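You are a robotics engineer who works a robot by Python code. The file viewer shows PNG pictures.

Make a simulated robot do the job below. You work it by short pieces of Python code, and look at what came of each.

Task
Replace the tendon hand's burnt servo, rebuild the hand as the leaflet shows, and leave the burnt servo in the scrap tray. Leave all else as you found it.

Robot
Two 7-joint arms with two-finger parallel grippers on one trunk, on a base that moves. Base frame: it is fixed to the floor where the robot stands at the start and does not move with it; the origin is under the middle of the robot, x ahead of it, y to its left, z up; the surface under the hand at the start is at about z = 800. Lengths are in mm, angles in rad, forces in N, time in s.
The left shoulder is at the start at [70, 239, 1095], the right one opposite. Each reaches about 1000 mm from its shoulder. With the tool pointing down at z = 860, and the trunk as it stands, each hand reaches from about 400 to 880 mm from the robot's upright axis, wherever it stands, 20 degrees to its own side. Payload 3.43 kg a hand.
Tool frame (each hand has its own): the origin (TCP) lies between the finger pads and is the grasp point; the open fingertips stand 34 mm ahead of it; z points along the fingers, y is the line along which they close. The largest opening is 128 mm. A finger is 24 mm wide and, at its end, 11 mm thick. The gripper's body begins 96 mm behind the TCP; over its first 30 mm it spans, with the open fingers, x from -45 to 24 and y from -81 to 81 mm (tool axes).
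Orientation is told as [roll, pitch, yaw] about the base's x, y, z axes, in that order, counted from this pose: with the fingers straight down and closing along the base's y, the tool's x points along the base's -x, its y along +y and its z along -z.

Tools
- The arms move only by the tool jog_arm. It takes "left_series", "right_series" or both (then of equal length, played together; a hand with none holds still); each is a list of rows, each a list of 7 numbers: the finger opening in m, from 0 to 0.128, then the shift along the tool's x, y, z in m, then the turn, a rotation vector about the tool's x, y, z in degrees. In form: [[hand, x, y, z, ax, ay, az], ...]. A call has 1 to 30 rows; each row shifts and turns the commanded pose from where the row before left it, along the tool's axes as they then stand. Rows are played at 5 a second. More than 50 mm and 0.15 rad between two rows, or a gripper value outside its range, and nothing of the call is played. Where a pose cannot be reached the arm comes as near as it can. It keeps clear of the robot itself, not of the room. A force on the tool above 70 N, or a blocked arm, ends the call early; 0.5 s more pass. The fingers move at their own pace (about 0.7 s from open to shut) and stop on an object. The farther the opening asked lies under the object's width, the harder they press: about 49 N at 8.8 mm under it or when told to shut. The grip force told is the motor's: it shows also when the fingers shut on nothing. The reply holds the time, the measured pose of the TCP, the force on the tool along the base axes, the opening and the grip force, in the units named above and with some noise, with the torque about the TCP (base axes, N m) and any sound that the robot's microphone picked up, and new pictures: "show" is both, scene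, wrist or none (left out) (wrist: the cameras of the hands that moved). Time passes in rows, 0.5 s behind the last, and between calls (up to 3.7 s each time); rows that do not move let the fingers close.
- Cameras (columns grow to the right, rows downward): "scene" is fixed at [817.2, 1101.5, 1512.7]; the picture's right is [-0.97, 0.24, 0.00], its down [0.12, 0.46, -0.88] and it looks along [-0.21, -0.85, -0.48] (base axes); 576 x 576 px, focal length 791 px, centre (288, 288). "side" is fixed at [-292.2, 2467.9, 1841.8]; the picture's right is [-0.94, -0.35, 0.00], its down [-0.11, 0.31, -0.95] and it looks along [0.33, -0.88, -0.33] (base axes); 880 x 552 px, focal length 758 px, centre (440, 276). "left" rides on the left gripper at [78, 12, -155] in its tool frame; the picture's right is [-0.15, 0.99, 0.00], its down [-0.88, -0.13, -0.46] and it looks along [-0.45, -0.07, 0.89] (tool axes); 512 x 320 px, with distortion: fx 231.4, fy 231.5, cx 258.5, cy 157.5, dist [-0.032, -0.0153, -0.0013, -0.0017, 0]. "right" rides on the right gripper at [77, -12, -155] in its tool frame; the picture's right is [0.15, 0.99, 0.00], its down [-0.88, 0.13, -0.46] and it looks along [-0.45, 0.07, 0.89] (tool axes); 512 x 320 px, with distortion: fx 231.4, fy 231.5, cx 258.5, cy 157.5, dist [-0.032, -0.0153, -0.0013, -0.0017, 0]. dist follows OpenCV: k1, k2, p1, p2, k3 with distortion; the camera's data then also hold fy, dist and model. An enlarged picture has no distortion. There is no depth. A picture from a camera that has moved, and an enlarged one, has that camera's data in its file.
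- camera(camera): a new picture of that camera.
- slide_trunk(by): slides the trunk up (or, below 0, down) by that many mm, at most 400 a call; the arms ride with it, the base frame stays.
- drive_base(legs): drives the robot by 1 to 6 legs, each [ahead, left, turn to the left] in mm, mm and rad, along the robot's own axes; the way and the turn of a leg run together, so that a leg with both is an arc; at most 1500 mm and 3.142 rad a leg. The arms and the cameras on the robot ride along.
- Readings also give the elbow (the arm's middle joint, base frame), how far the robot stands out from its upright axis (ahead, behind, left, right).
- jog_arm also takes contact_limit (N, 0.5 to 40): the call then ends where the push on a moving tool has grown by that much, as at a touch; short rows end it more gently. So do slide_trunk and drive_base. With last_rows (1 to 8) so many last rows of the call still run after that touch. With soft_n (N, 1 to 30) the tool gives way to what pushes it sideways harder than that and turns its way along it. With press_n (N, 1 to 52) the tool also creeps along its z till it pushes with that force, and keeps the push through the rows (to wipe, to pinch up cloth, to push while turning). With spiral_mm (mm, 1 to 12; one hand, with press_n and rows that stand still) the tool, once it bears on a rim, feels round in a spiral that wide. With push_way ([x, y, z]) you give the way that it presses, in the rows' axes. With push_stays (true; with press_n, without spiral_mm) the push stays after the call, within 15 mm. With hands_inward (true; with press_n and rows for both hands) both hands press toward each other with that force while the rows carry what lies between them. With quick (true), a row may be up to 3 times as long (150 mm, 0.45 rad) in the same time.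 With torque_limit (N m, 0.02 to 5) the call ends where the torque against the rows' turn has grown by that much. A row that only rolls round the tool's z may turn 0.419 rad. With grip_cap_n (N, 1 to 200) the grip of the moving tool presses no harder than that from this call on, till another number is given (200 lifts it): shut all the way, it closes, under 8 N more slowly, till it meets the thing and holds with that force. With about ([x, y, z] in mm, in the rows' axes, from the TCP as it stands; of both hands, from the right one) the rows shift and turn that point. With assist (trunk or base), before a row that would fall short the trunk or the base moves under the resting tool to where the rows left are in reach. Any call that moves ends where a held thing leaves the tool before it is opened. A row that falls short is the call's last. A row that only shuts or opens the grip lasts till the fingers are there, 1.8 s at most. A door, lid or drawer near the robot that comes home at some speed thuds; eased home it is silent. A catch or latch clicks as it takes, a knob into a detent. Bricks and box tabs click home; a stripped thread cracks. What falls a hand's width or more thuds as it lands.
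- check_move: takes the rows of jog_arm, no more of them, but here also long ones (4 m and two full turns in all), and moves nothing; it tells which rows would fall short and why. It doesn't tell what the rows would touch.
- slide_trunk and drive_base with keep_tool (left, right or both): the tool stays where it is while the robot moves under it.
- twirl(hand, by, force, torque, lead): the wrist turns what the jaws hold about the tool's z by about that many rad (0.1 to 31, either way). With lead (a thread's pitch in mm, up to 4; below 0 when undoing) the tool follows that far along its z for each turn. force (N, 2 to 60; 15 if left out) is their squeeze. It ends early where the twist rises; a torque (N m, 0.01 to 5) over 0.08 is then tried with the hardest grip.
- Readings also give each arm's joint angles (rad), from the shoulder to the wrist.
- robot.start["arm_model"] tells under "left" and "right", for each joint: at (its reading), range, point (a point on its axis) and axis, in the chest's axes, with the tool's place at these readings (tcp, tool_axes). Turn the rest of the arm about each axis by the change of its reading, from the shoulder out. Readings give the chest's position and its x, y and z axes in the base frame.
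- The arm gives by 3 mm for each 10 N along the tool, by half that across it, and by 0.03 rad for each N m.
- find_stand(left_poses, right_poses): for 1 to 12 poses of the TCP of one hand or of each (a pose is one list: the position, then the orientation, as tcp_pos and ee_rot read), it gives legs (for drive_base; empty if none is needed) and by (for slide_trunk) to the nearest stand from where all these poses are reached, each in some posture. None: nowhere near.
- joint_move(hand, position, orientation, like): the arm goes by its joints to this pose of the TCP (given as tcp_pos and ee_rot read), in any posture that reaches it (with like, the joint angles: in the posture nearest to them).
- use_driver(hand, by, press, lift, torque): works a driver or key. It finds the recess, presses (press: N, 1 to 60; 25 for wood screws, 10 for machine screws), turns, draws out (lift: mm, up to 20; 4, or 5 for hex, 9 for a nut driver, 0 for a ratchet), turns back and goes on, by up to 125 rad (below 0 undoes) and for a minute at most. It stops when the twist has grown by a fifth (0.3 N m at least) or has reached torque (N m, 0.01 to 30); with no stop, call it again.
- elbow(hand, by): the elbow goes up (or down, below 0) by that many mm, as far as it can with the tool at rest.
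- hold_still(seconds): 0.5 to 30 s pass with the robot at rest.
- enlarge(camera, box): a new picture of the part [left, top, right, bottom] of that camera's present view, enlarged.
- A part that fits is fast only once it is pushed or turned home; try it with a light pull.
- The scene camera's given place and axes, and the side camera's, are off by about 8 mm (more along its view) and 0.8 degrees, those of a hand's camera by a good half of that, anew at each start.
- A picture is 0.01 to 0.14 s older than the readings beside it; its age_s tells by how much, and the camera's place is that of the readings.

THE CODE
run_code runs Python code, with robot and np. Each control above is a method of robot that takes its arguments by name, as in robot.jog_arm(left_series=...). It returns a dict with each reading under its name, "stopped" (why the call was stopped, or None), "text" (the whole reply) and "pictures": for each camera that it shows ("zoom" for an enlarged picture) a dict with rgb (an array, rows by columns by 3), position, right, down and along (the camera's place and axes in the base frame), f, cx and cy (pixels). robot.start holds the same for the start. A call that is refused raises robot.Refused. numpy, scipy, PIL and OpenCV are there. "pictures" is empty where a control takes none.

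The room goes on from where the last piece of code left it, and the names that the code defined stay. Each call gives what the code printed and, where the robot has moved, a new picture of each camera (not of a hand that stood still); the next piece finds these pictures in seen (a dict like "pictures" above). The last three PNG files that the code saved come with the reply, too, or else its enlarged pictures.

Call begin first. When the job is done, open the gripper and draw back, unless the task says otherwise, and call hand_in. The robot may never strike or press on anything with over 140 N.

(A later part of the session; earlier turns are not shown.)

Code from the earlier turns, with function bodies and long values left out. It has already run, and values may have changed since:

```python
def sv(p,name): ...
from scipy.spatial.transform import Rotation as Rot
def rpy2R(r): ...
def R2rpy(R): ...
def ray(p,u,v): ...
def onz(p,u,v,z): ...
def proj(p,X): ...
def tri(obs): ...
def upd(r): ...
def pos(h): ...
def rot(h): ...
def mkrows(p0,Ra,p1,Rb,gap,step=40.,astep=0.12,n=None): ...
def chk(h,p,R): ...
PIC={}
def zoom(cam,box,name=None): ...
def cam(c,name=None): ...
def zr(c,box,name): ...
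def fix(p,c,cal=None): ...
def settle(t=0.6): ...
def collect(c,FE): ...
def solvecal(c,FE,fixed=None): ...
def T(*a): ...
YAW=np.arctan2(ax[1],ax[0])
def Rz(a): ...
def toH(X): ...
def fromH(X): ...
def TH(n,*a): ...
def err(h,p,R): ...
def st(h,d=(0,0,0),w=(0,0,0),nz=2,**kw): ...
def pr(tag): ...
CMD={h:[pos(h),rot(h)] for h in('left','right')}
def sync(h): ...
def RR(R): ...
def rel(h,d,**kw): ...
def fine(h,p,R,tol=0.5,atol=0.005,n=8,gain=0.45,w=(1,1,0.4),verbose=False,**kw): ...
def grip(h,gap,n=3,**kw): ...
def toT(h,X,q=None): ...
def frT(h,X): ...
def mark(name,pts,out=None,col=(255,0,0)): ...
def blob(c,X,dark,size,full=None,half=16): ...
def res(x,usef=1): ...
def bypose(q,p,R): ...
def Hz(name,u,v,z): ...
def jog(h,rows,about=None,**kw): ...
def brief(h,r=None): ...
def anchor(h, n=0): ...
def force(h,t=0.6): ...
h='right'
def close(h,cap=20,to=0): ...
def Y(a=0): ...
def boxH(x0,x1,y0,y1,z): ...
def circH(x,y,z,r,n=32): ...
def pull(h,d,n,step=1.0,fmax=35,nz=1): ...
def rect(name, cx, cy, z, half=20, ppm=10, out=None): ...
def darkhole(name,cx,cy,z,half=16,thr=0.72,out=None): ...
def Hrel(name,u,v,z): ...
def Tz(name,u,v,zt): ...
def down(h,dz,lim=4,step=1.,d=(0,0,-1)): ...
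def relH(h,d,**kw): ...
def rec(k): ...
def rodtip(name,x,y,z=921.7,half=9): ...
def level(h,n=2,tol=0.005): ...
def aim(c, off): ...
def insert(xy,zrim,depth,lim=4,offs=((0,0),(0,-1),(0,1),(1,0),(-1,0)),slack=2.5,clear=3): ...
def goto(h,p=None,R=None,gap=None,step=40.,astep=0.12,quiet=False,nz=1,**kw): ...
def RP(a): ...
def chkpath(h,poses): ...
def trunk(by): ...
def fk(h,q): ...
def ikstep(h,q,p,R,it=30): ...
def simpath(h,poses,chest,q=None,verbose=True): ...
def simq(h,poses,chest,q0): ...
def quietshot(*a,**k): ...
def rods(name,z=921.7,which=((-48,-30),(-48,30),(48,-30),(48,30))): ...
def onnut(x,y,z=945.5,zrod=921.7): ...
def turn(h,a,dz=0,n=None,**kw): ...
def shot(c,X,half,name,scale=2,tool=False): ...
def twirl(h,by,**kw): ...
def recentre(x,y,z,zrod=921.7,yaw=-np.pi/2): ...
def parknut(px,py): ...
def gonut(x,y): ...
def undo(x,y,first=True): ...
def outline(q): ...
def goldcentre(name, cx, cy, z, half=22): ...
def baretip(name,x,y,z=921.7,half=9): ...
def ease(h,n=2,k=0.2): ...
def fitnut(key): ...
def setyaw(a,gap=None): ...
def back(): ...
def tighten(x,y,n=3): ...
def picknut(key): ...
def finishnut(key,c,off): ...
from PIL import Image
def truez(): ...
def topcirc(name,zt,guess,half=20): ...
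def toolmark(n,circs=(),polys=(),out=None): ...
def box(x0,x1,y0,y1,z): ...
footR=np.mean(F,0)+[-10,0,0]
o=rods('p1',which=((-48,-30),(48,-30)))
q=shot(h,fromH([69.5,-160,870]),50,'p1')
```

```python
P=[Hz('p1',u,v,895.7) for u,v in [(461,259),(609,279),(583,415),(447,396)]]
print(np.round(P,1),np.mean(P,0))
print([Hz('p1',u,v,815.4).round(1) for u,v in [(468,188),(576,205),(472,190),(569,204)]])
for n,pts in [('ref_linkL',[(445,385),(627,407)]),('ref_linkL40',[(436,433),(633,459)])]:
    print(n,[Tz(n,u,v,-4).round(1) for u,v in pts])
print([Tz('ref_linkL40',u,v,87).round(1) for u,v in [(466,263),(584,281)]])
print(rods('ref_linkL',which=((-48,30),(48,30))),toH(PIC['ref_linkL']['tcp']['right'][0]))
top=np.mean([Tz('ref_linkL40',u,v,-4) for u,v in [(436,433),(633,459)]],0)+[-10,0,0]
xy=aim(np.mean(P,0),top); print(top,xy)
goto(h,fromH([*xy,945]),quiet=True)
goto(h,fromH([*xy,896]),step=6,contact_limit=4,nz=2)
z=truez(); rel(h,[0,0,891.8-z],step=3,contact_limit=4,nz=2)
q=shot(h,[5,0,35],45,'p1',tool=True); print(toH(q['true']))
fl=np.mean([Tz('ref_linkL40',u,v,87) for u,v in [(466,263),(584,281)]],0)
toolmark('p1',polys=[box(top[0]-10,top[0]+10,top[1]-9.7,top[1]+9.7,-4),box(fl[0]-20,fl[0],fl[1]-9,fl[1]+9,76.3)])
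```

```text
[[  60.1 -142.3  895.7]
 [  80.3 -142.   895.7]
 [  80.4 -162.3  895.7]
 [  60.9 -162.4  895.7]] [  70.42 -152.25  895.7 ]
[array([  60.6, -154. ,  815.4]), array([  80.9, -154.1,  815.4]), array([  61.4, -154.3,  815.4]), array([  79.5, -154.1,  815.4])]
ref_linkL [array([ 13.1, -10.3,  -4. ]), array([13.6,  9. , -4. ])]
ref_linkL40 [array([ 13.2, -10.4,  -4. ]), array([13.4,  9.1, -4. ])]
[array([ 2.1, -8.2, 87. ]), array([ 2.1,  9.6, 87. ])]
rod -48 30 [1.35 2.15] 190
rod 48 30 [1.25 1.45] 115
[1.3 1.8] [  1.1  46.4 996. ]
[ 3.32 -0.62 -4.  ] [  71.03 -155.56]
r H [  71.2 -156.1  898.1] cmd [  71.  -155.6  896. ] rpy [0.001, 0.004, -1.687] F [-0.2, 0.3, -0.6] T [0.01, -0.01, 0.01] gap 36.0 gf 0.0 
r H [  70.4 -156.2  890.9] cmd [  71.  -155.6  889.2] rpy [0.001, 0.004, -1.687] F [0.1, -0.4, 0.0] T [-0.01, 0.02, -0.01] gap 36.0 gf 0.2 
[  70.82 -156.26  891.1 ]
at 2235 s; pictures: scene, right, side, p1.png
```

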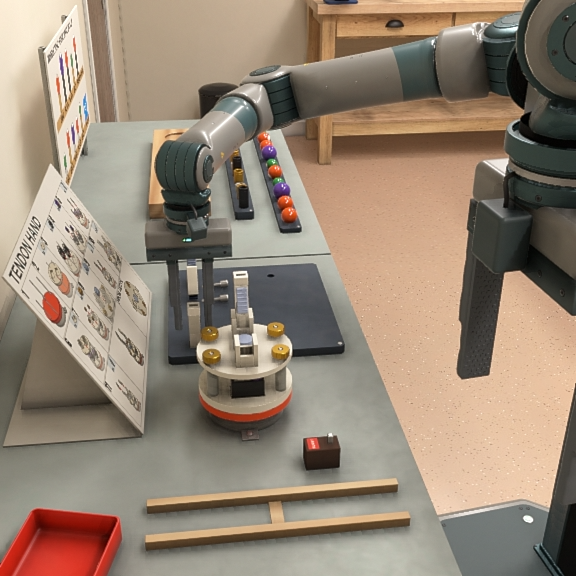

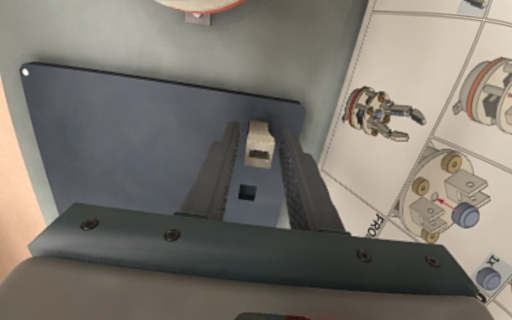

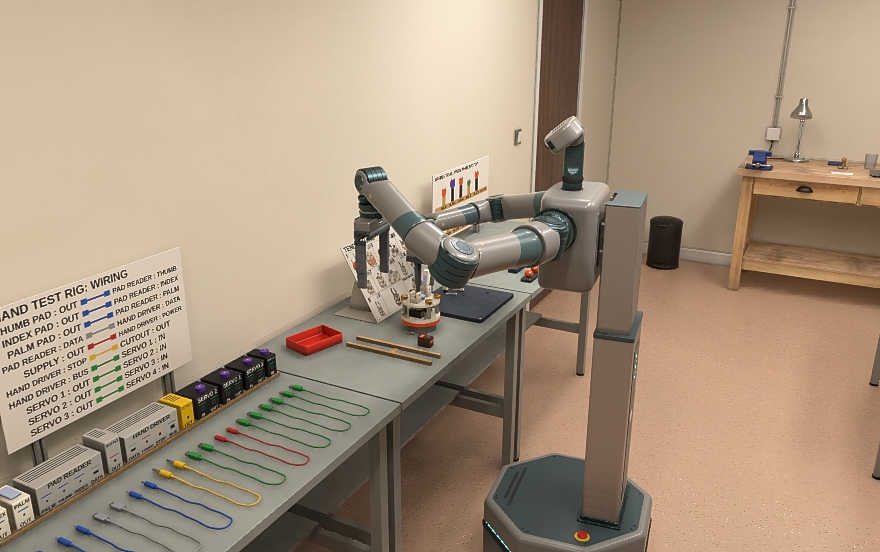

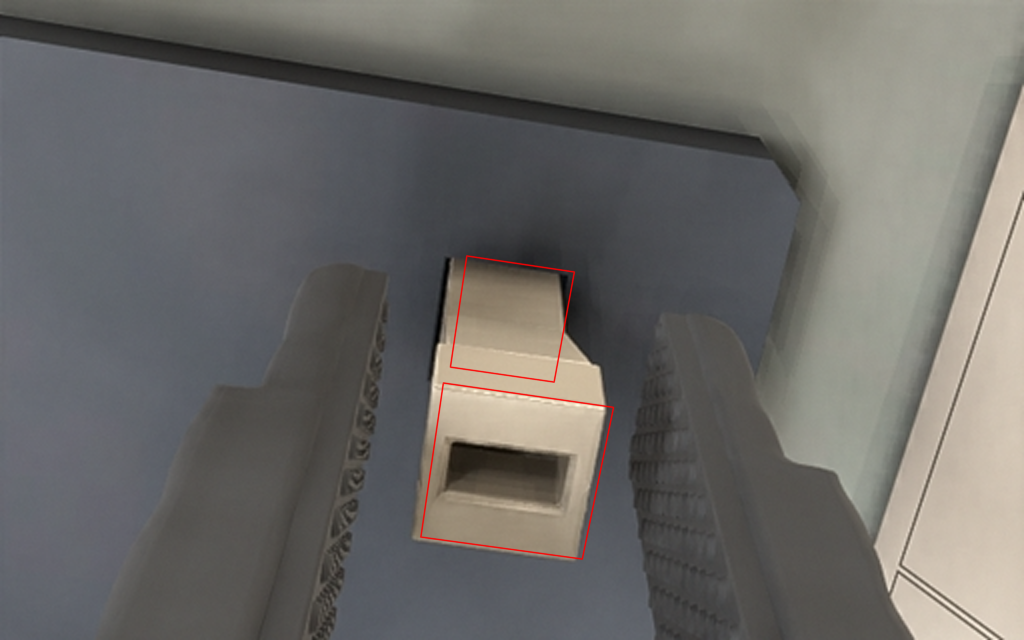

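```python
relH(h,[-0.9,0,0.7],nz=2,quiet=True)
close(h,30); print(ease(h))
pull(h,[0,0,1],7,2.0,fmax=12)
rel(h,[0,0,40],step=8)
q=shot(h,[0,0,55],40,'p1',tool=True)
toolmark('p1',polys=[box(top[0]-10,top[0]+10,top[1]-9.7,top[1]+9.7,-4),box(fl[0]-20,fl[0],fl[1]-9,fl[1]+9,87)])
```

```text
r H [  70.9 -156.1  891.2] cmd [  70.1 -155.6  889.9] rpy [0.0, -0.001, -1.688] F [-0.7, -0.3, 0.2] T [0.03, -0.02, 0.03] gap 18.9 gf 28.1 
[ 0.17 -0.18 -0.01]
0 H [  70.  -155.7  893.4] cmd [  70.1 -155.6  891.9] F(H) [ 0.6 -0.6  0.1] T [ 0.   -0.04  0.02] gap 18.9
1 H [  70.8 -156.   895.9] cmd [  70.1 -155.6  893.9] F(H) [-0.6  0.3  0.8] T [-0.01 -0.02  0.01] gap 18.9
2 H [  70.8 -155.6  898.4] cmd [  70.1 -155.6  895.9] F(H) [ 0.8 -0.3  0.5] T [-0.03 -0.02 -0.01] gap 18.9
3 H [  70.9 -156.   899.8] cmd [  70.1 -155.6  897.9] F(H) [ 0.6  0.3 -0.1] T [ 0.02  0.   -0.01] gap 18.9
4 H [  70.4 -155.8  900.4] cmd [  70.1 -155.6  899.9] F(H) [ 0.1 -0.6 -0.1] T [-0.03 -0.01 -0.02] gap 18.9
5 H [  71.  -155.7  904.2] cmd [  70.1 -155.6  901.9] F(H) [-0.1 -0.4 -0.7] T [ 0.   -0.01  0.02] gap 18.9
6 H [  69.7 -155.9  905.7] cmd [  70.1 -155.6  903.9] F(H) [-0.   0.3  0.2] T [ 0.   -0.04  0.02] gap 18.9
r H [  70.3 -156.2  946. ] cmd [  70.1 -155.6  943.9] rpy [0.0, -0.001, -1.688] F [-0.4, 1.0, -0.4] T [0.0, 0.01, 0.0] gap 18.9 gf 28.0
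at 2244 s; pictures: scene, right, side, p1.png
```

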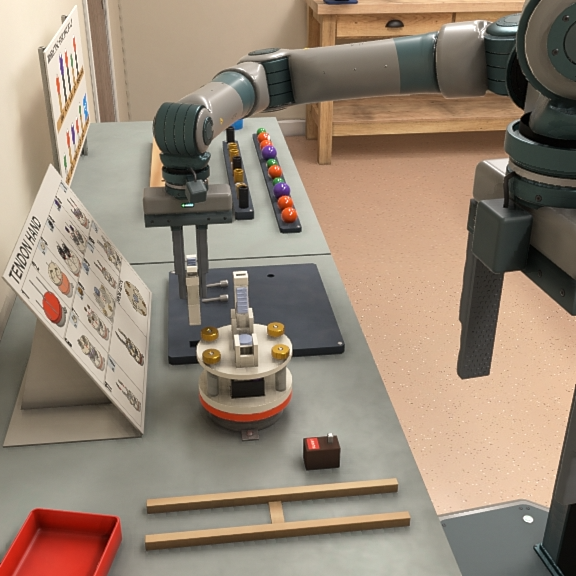

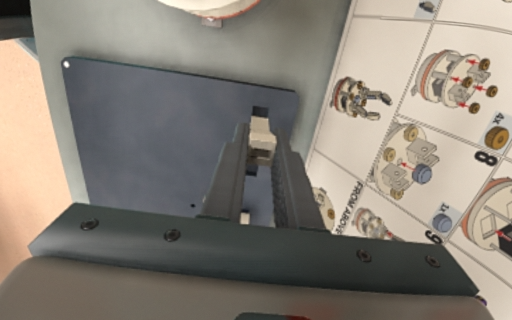

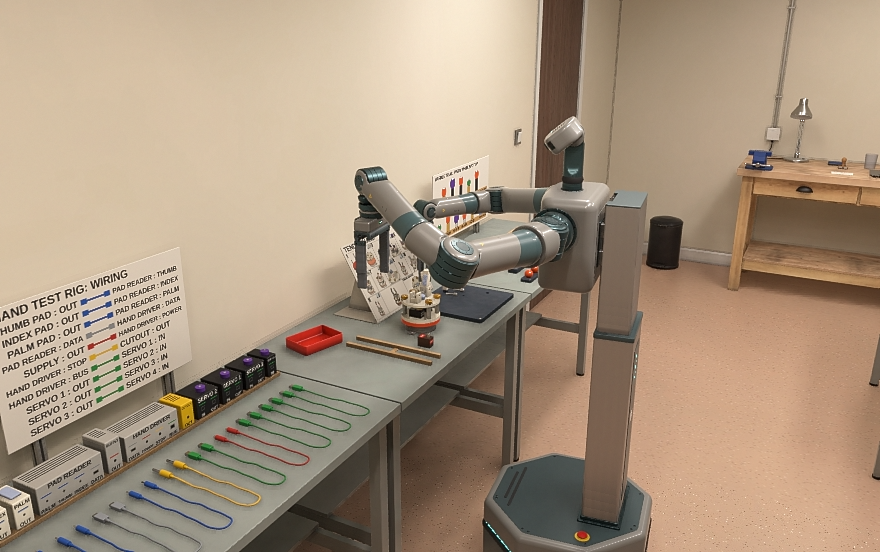

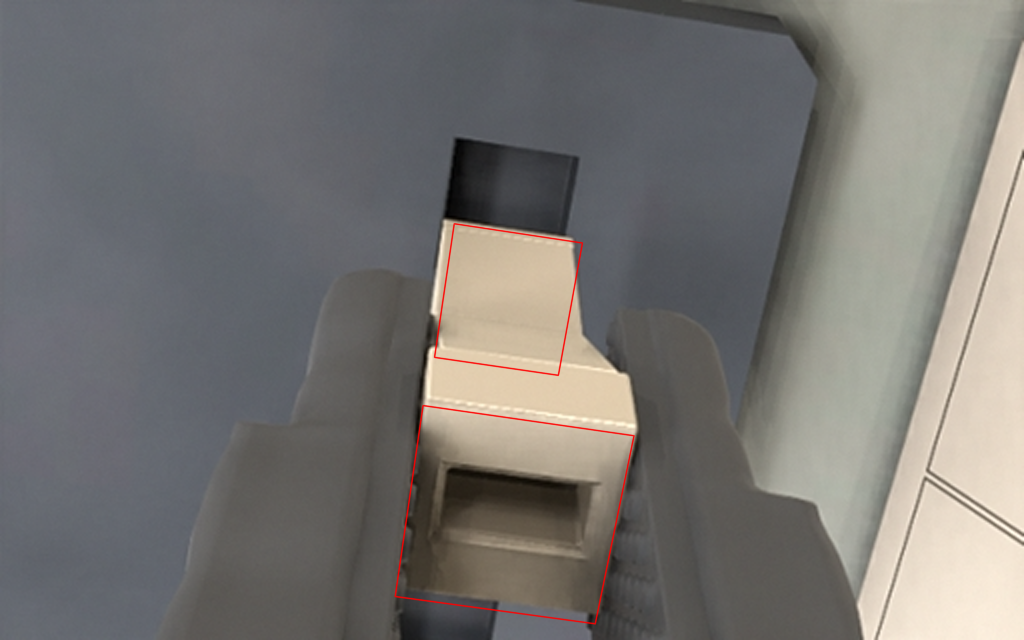

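```python
F=[Tz('p1',u,v,87) for u,v in [(443,219),(573,238)]]; print(np.round(F,1))
footL=np.mean(F,0)+[-10,0,0]; print(footL)
goto(h,fromH([70,-156,1105]),quiet=True)
goto(h,fromH([1,45,1105]),Y(-np.pi/2),quiet=True,nz=2)
goto(h,fromH([1,45,1035]),step=8,nz=2,contact_limit=4); print(level(h))
q=shot(h,fromH([0,40,930]),45,'p1'); o=rods('p1',which=((-48,30),(48,30))); print(o,toH(q['true']))
xy=aim(np.array([0,36])+o,footL); print(xy)
goto(h,fromH([*xy,CMD[h][0][2]+1033-q['true'][2]]),step=2,nz=2,contact_limit=4)
q=shot(h,fromH([0,40,930]),45,'p1'); o=rods('p1',which=((-48,30),(48,30))); print(o,toH(q['true']))
xy=aim(np.array([0,36])+o,footL); print(xy)
```

```text
[[ 2.5 -9.8 87. ]
 [ 2.5  8.4 87. ]]
[-7.51 -0.72 87.  ]
r H [   0.7   44.2 1035.6] cmd [   1.   45. 1035.] rpy [0.0, -0.001, -1.688] F [-0.3, -0.2, -0.4] T [0.01, 0.0, 0.03] gap 18.9 gf 28.2 
[ 0. -0.  0.]
rod -48 30 [2.65 1.35] 204
rod 48 30 [2.45 0.75] 116
[2.55 1.05] [   0.42   44.56 1036.09]
[ 3.28 44.65]
r H [   2.3   46.2 1032.8] cmd [   3.3   44.6 1031.9] rpy [0.0, -0.001, -1.688] F [0.0, -0.3, 0.4] T [0.01, 0.01, 0.02] gap 18.9 gf 28.0 
rod -48 30 [2.85 0.85] 196
rod 48 30 [2.65 0.25] 122
[2.75 0.55] [   3.03   45.52 1033.19]
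[ 3.48 44.15]
at 2252 s; pictures: scene, right, side, p1.png
```

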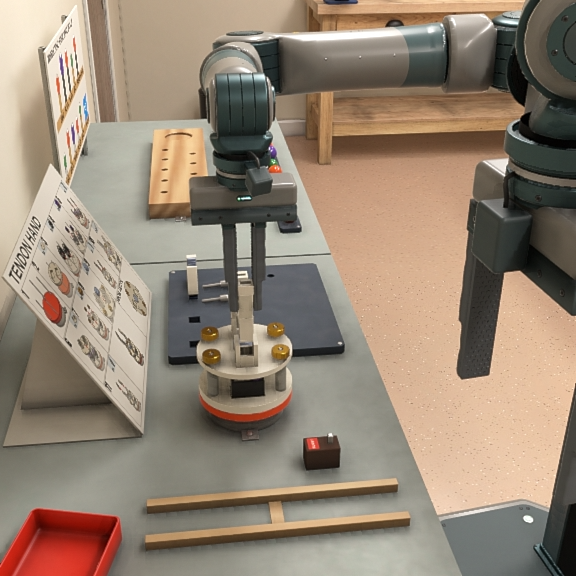

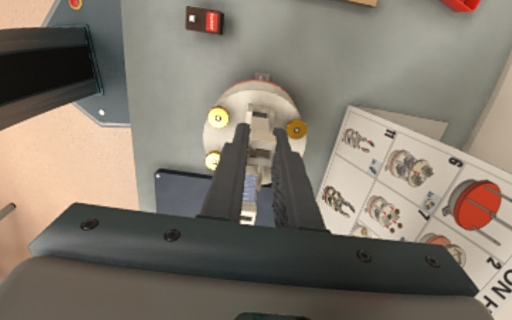

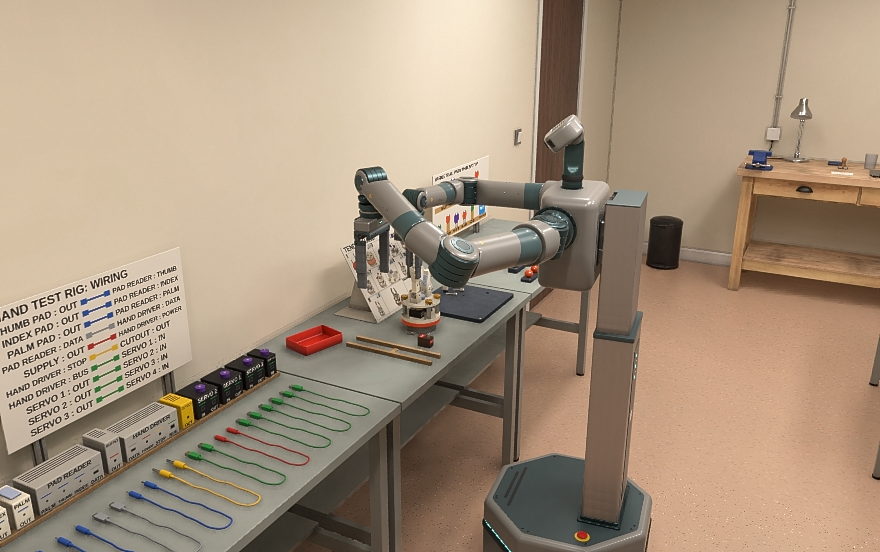

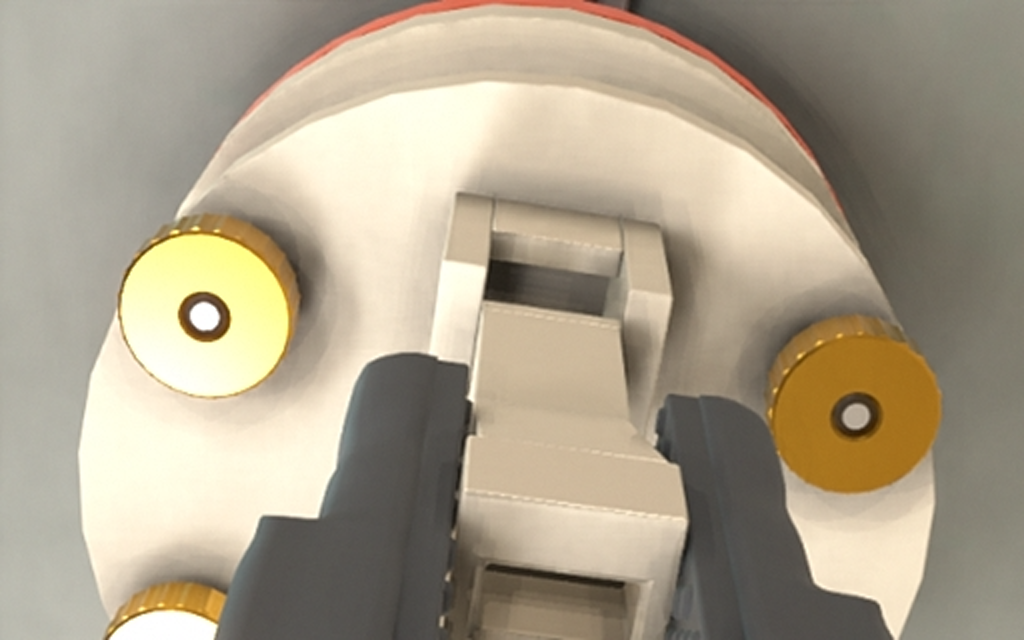

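```python
K=[Hz('p1',u,v,943) for u,v in [(486,267),(632,290)]]; print(np.round(K,1),np.mean(K,0))
zf=PIC['p1']['tcp']['right'][0][2]-87
Fh=[Hz('p1',u,v,zf) for u,v in [(481,301),(622,321)]]; print(np.round(Fh,1),np.mean(Fh,0))
goto(h,fromH([3.4,44.4,CMD[h][0][2]]),nz=2,quiet=True)
t=down(h,15,lim=3,step=1.5)
q=shot(h,fromH([0,40,930]),45,'p1'); o=rods('p1',which=((-48,30),(48,30))); print(o,toH(q['true']),force(h))
xy=aim(np.array([0,36])+o,footL); print(xy)
```

```text
[[ -6.5  50.5 943. ]
 [ 12.9  50.3 943. ]] [  3.2   50.42 943.  ]
[[ -6.5  46.8 946. ]
 [ 12.   46.9 946. ]] [  2.75  46.87 946.  ]
r H [   2.1   44.7 1018.3] cmd [   3.4   44.4 1016.9] rpy [0.0, -0.001, -1.688] F [0.6, 0.1, -0.2] T [-0.01, -0.04, -0.01] gap 18.9 gf 27.8 
rod -48 30 [2.75 1.45] 196
rod 48 30 [2.65 0.95] 114
[2.7 1.2] [   2.59   43.66 1018.04] [-0.18  0.21 -0.45]
[ 3.43 44.8 ]
at 2255 s; pictures: scene, right, side, p1.png
```

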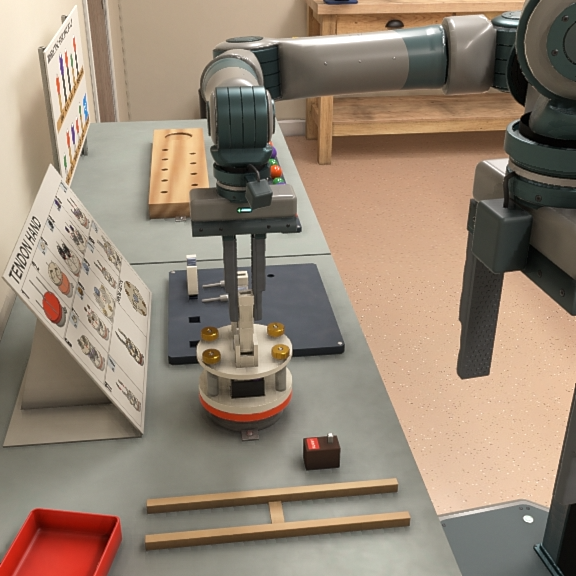

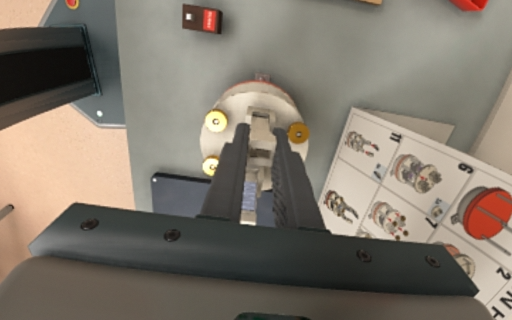

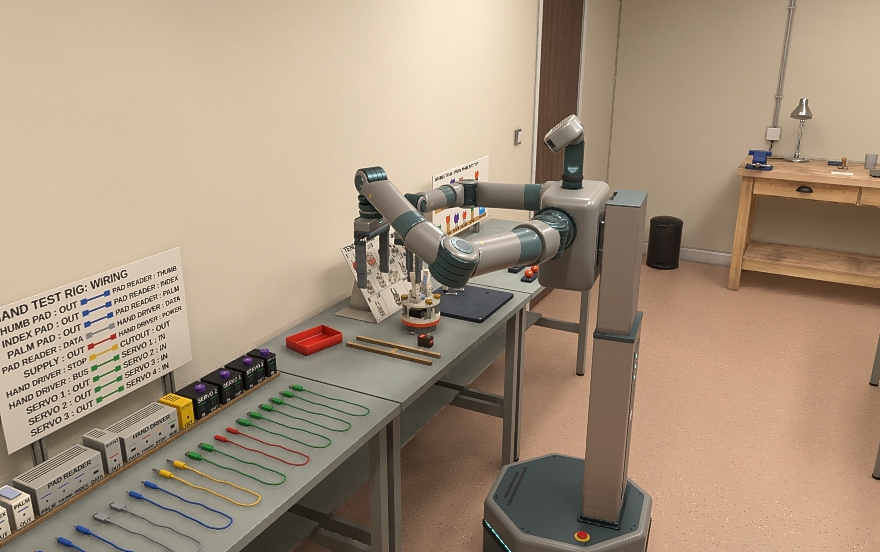

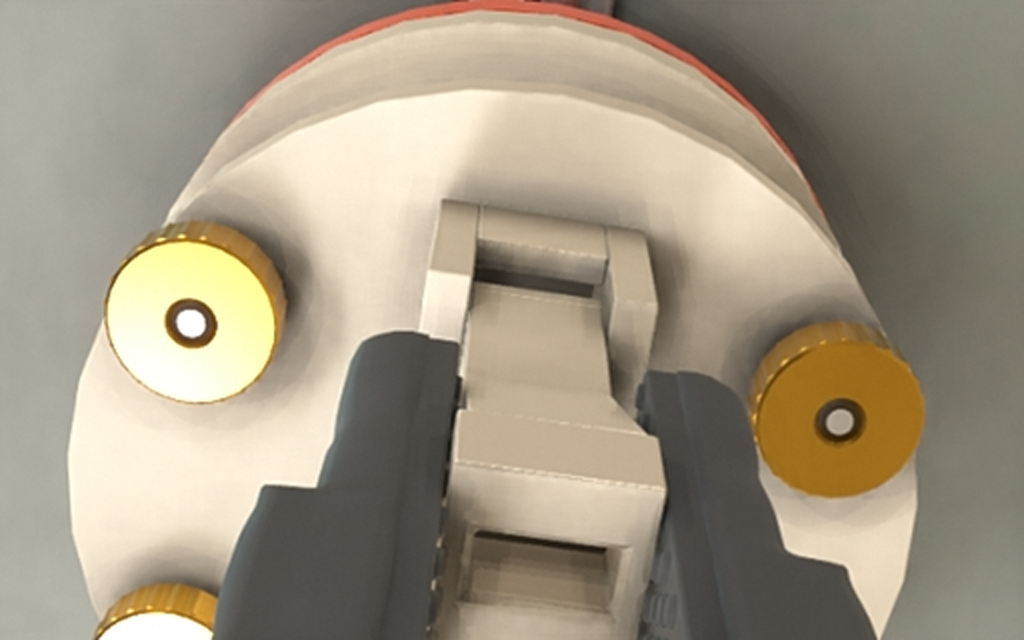

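```python
goto(h,fromH([3.5,44.9,CMD[h][0][2]]),nz=2,quiet=True)
down(h,27,lim=4,step=1.5)
q=shot(h,fromH([0,40,930]),45,'p1'); o=rods('p1',which=((-48,30),(48,30))); print(o,toH(q['true']),force(h))
```

```text
TOUCH
r H [  3.   45.  995.1] cmd [  3.5  44.9 995.1] rpy [0.0, -0.002, -1.69] F [-0.3, 0.3, 0.3] T [-0.06, 0.01, 0.03] gap 18.9 gf 27.8 STOPPED
rod -48 30 [2.75 1.75] 199
rod 48 30 [2.65 0.95] 104
[2.7  1.35] [  3.23  44.71 995.68] [ 0.3  -0.68  0.06]
at 2261 s; pictures: scene, right, side, p1.png
```

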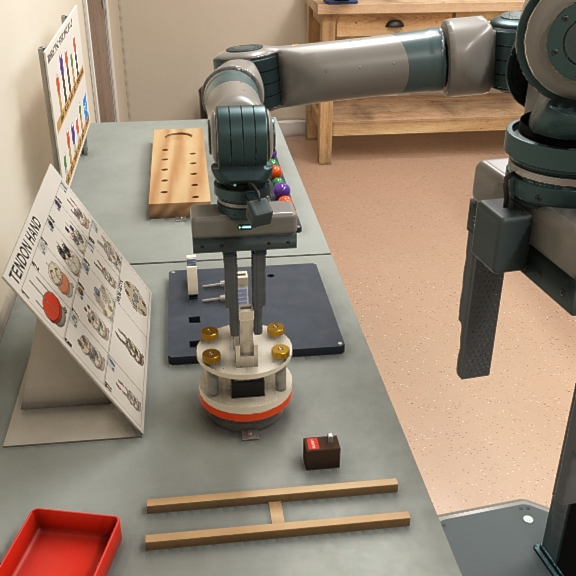

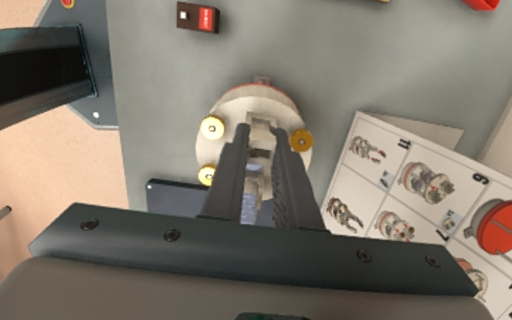

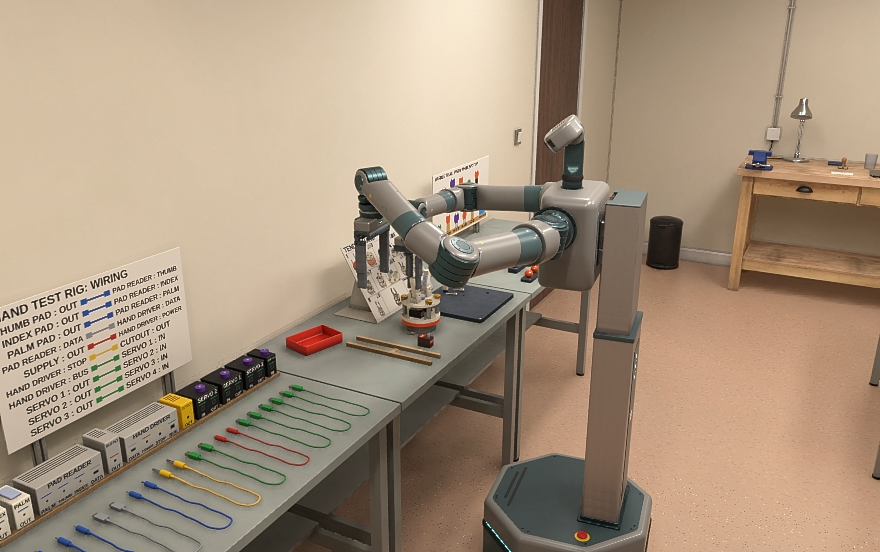

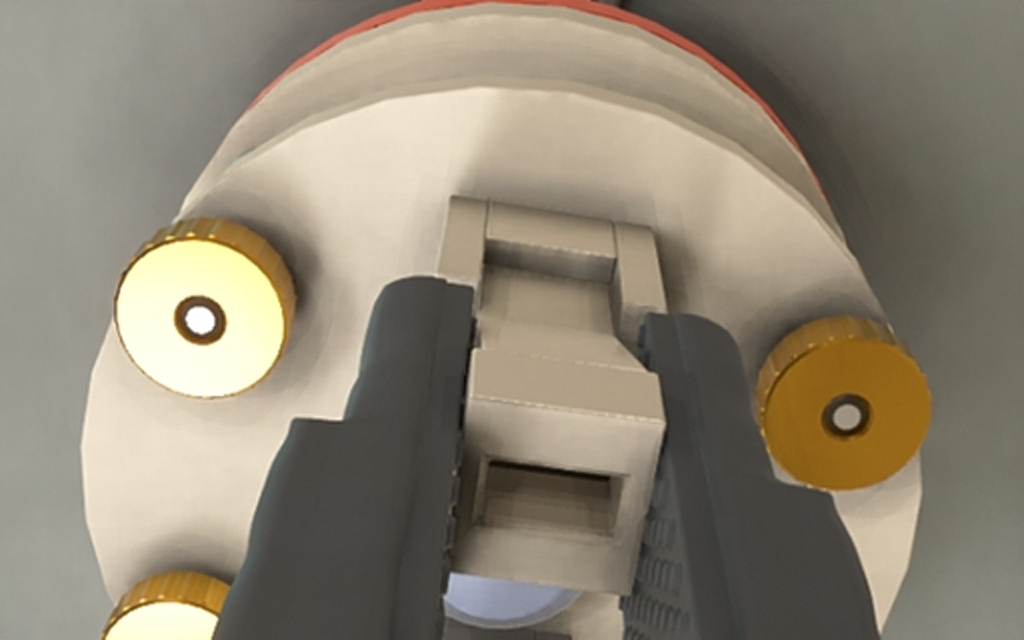

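```python
pull(h,[0,0,-1],4,1.0,fmax=9,nz=2)
rel(h,[0,0,3.5],nz=2); print(ease(h))
grip(h,36,4)
rel(h,[0,0,65],step=8)
goto(h,fromH([0,-200,1060]),quiet=True)
setyaw(0,26)
goto(h,fromH([0,-357,1000]),Y(0),quiet=True)
goto(h,fromH([0,-357,915]),step=15,nz=2); print(level(h))
q=shot(h,fromH([20,-357,820]),35,'p1'); print(toH(q['true']))
Image.fromarray(PIC['ref_pinR36']['rgb']).save('r1.png')
Image.fromarray(PIC['sc_pinR36']['rgb']).save('r2.png')
```

```text
0 H [  2.8  44.9 995.1] cmd [  3.5  44.9 994.1] F(H) [ 0.3 -0.1  2.2] T [-0.11 -0.   -0.04] gap 18.9
1 H [  3.1  45.  995.1] cmd [  3.5  44.9 993.1] F(H) [-1.8 -0.7  5.1] T [-0.09  0.04 -0.01] gap 18.9
2 H [  2.9  45.1 995. ] cmd [  3.5  44.9 992.1] F(H) [-0.8 -1.3  7.1] T [-0.13 -0.02 -0.03] gap 18.9
3 H [  3.2  45.1 995. ] cmd [  3.5  44.9 991.1] F(H) [-1.8 -0.7  9.3] T [-0.14  0.07 -0.02] gap 18.9
halt
r H [  3.1  45.1 995.1] cmd [  3.5  44.9 994.6] rpy [0.0, -0.002, -1.69] F [-1.1, -2.0, 2.7] T [-0.08, 0.01, 0.03] gap 18.9 gf 28.5 
[-0.82  0.9   2.82]
r H [  2.8  43.7 996.1] cmd [  3.6  44.5 994.6] rpy [0.003, 0.0, -1.687] F [0.2, -0.6, 0.3] T [-0.04, 0.02, -0.01] gap 36.1 gf 0.3 
r H [   3.8   44.7 1057.9] cmd [   3.6   44.5 1059.6] rpy [0.003, 0.0, -1.687] F [0.2, -0.3, -0.5] T [0.01, 0.01, -0.04] gap 36.1 gf 0.1 
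r H [  -0.1 -358.   915.4] cmd [  -0. -357.  915.] rpy [-0.001, 0.0, -0.115] F [0.2, -0.5, -0.9] T [0.02, 0.01, 0.0] gap 25.5 gf 0.0 
[ 0. -0. -0.]
[  -0.33 -357.74  915.64]
at 2280 s; pictures: scene, right, side, p1.png, r1.png, r2.png
```

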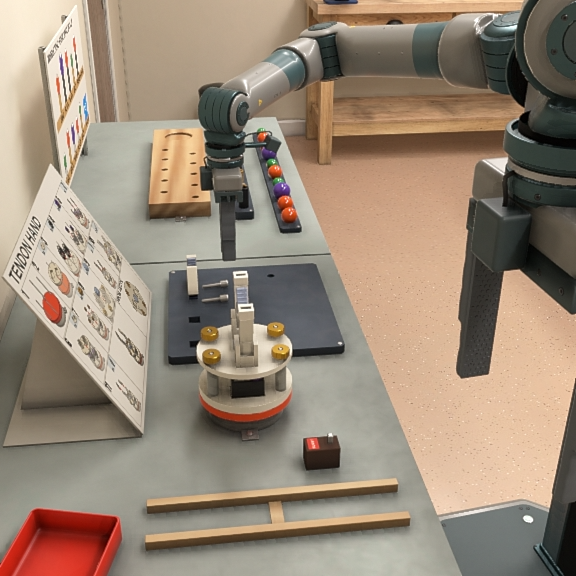

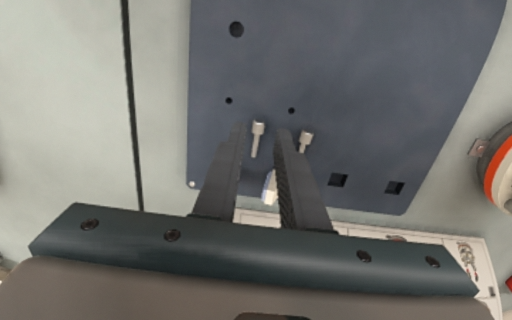

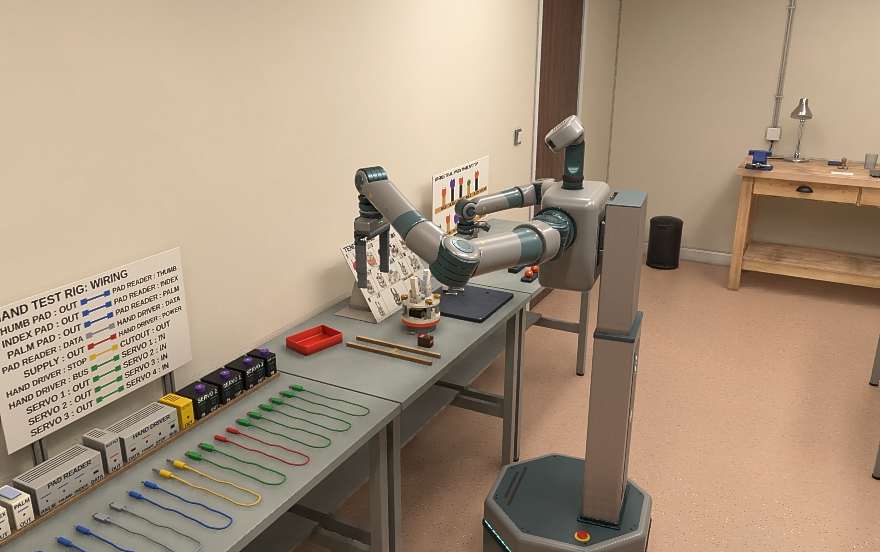

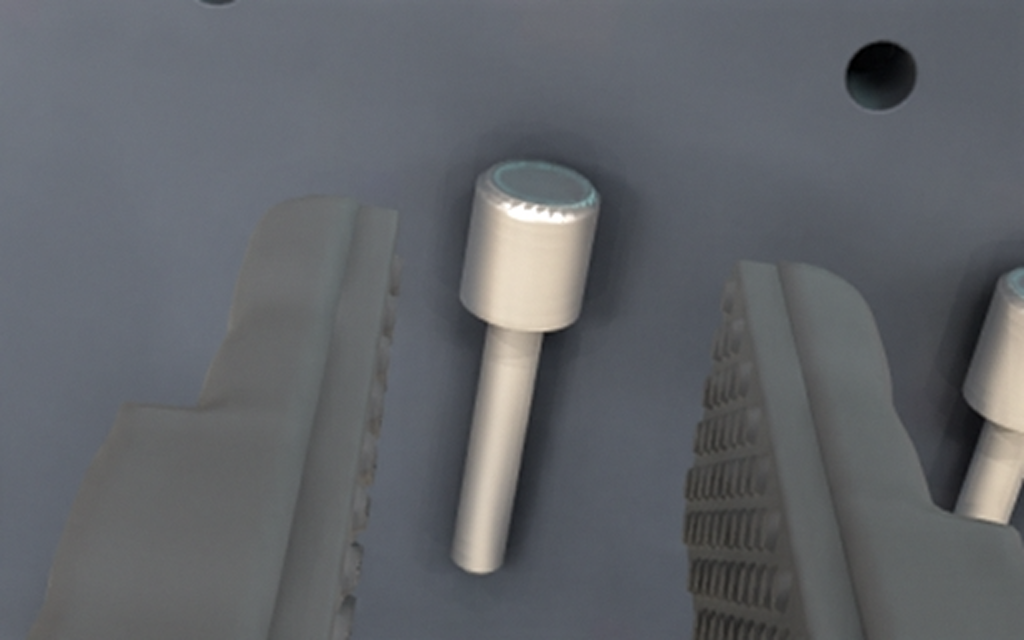

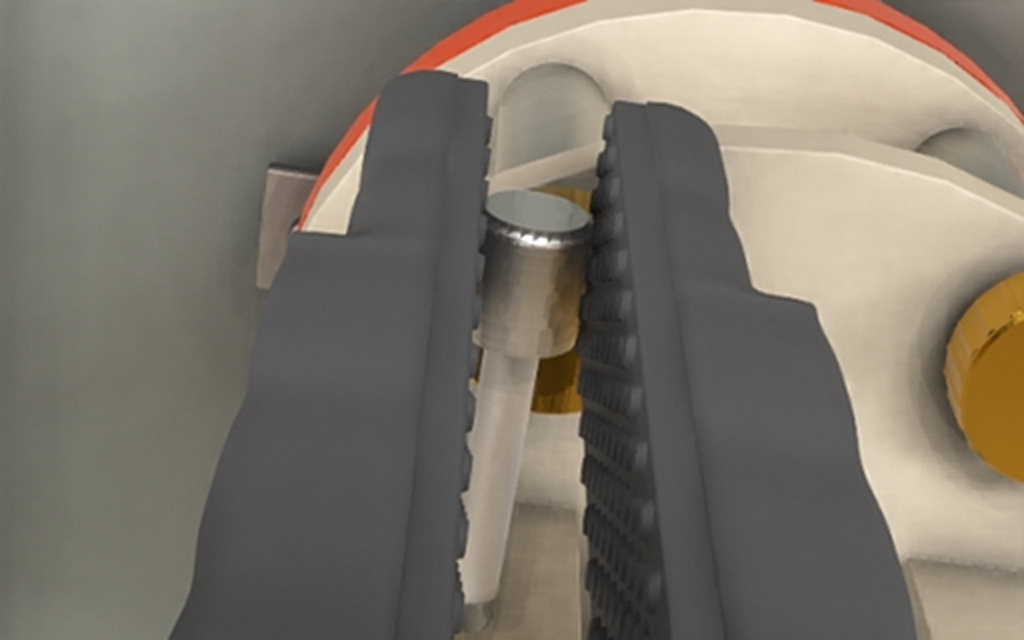

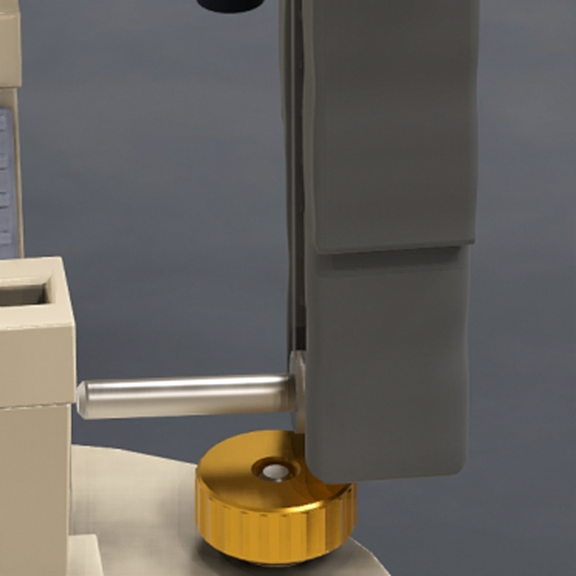

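```python
def pinlines(Pf,d):
    # Pf: centre of the head's front face, d: unit axis toward the tip (world)
    d=np.array(d,float)/np.linalg.norm(d); e1=np.cross([0,0,1],d); e1/=np.linalg.norm(e1); e2=np.cross(d,e1); a=np.linspace(0,2*np.pi,32)
    L=[np.array([Pf+d*s+r*(e1*np.cos(t)+e2*np.sin(t)) for t in a]) for s,r in [(-13,6),(0,6),(31,3)]]
    L+=[np.array([Pf+e1*3*k,Pf+d*31+e1*3*k]) for k in(-1,1)]
    return L
A=Hz('p1',541,185,822.7);B=Hz('p1',521,305,821.4);C=Hz('p1',478,560,818.4); print(A,B,C,np.linalg.norm(A-B),np.linalg.norm(C-B))
Pf=fromH(B); d=fromH(C)-fromH(A); print(np.degrees(np.arctan2((C-A)[1],(C-A)[0])))
mark('p1',pinlines(Pf,d),out='m1')
shot('scene',fromH([20,-330,820]),40,'p2'); mark('p2',pinlines(Pf,d))
```

```text
[   3.58 -357.33  822.7 ] [  17.62 -357.31  821.4 ] [  50.36 -357.31  818.4 ] 14.100464589479818 32.87562005613084
0.023608171558179288
at 2280 s; pictures: m1.png, p2.png
```

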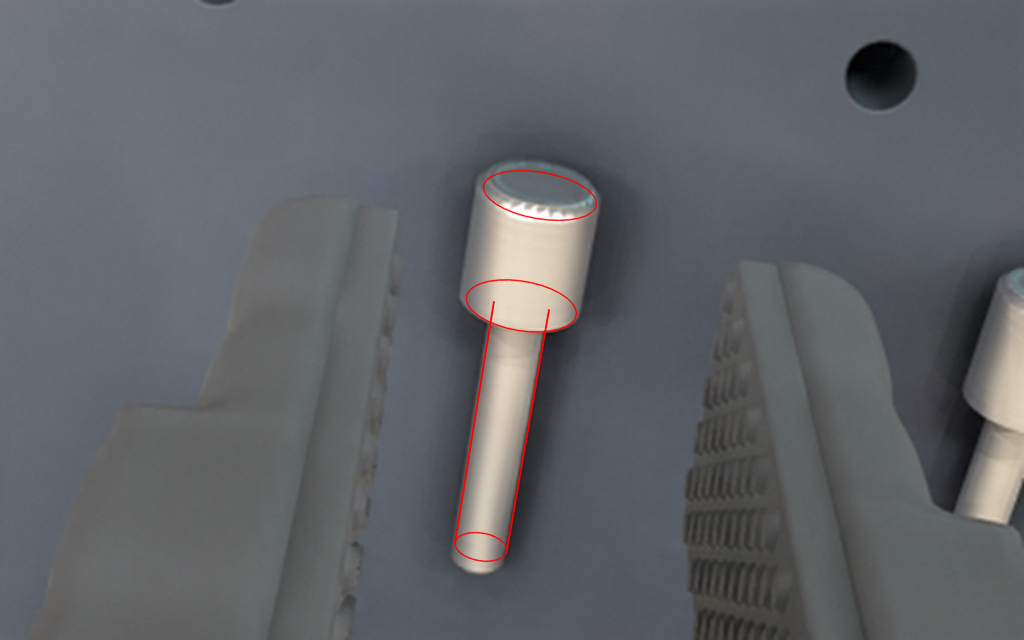

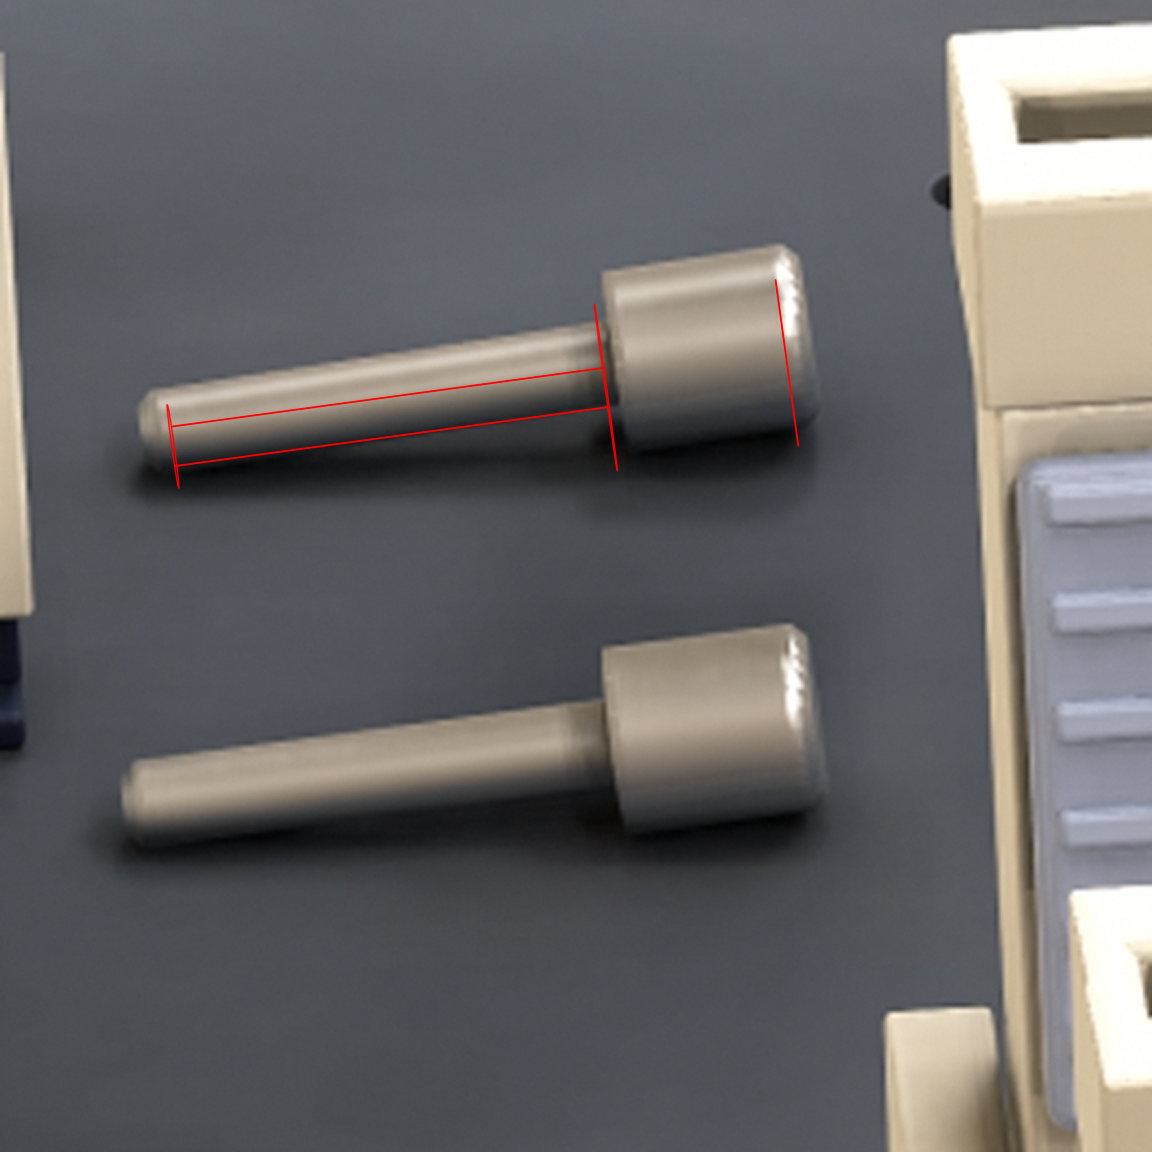

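```python
def Rpin(tilt,yaw=0.):
    return Rz(YAW+yaw)@Rot.from_rotvec([0,tilt,0]).as_matrix()@Rz(-YAW)@RR(Y(0))
def pinlines(Pf,d):
    d=np.array(d,float)/np.linalg.norm(d); e1=np.cross([0,0,1],d); e1/=np.linalg.norm(e1); e2=np.cross(d,e1); a=np.linspace(0,2*np.pi,32)
    L=[np.array([Pf+d*s+r*(e1*np.cos(t)+e2*np.sin(t)) for t in a]) for s,r in [(-13,6.5),(0,6.5),(32.5,3)]]
    L+=[np.array([Pf+e1*3*k,Pf+d*32.5+e1*3*k]) for k in(-1,1)]
    return L
B=Hz('p1',521,305,821.9); Rp=Rpin(np.radians(6.1)); OFFP=np.array([-13.5,0,28.0])
tgt=fromH(B)-Rp@OFFP; print(toH(tgt))
goto(h,tgt+[0,0,25],Rp,step=10,nz=2); print(level(h))
goto(h,tgt+[0,0,6],Rp,step=4,nz=2,contact_limit=3)
q=shot(h,[-15,0,28],32,'p1',tool=True); print(toH(q['true']))
p,R=q['tcp']['right']; mark('p1',pinlines(p+R@OFFP-[0,0,p[2]-tgt[2]],R@[-1,0,0]))
shot('scene',fromH([15,-357,825]),35,'p2')
```

```text
[   6.98 -357.33  851.18]
r H [   7.6 -357.   876.7] cmd [   7.  -357.3  876.2] rpy [0.004, 0.102, -0.114] F [-0.1, -0.2, 0.4] T [-0.02, -0.01, -0.02] gap 25.5 gf 0.0 
[-0.  0. -0.]
r H [   6.9 -358.2  856.5] cmd [   7.  -357.3  857.2] rpy [0.002, 0.105, -0.115] F [-0.4, -0.5, 0.2] T [-0.02, 0.0, -0.02] gap 25.5 gf 0.0 
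[   6.91 -357.86  857.43]
at 2285 s; pictures: scene, right, side, p1.png, p2.png
```

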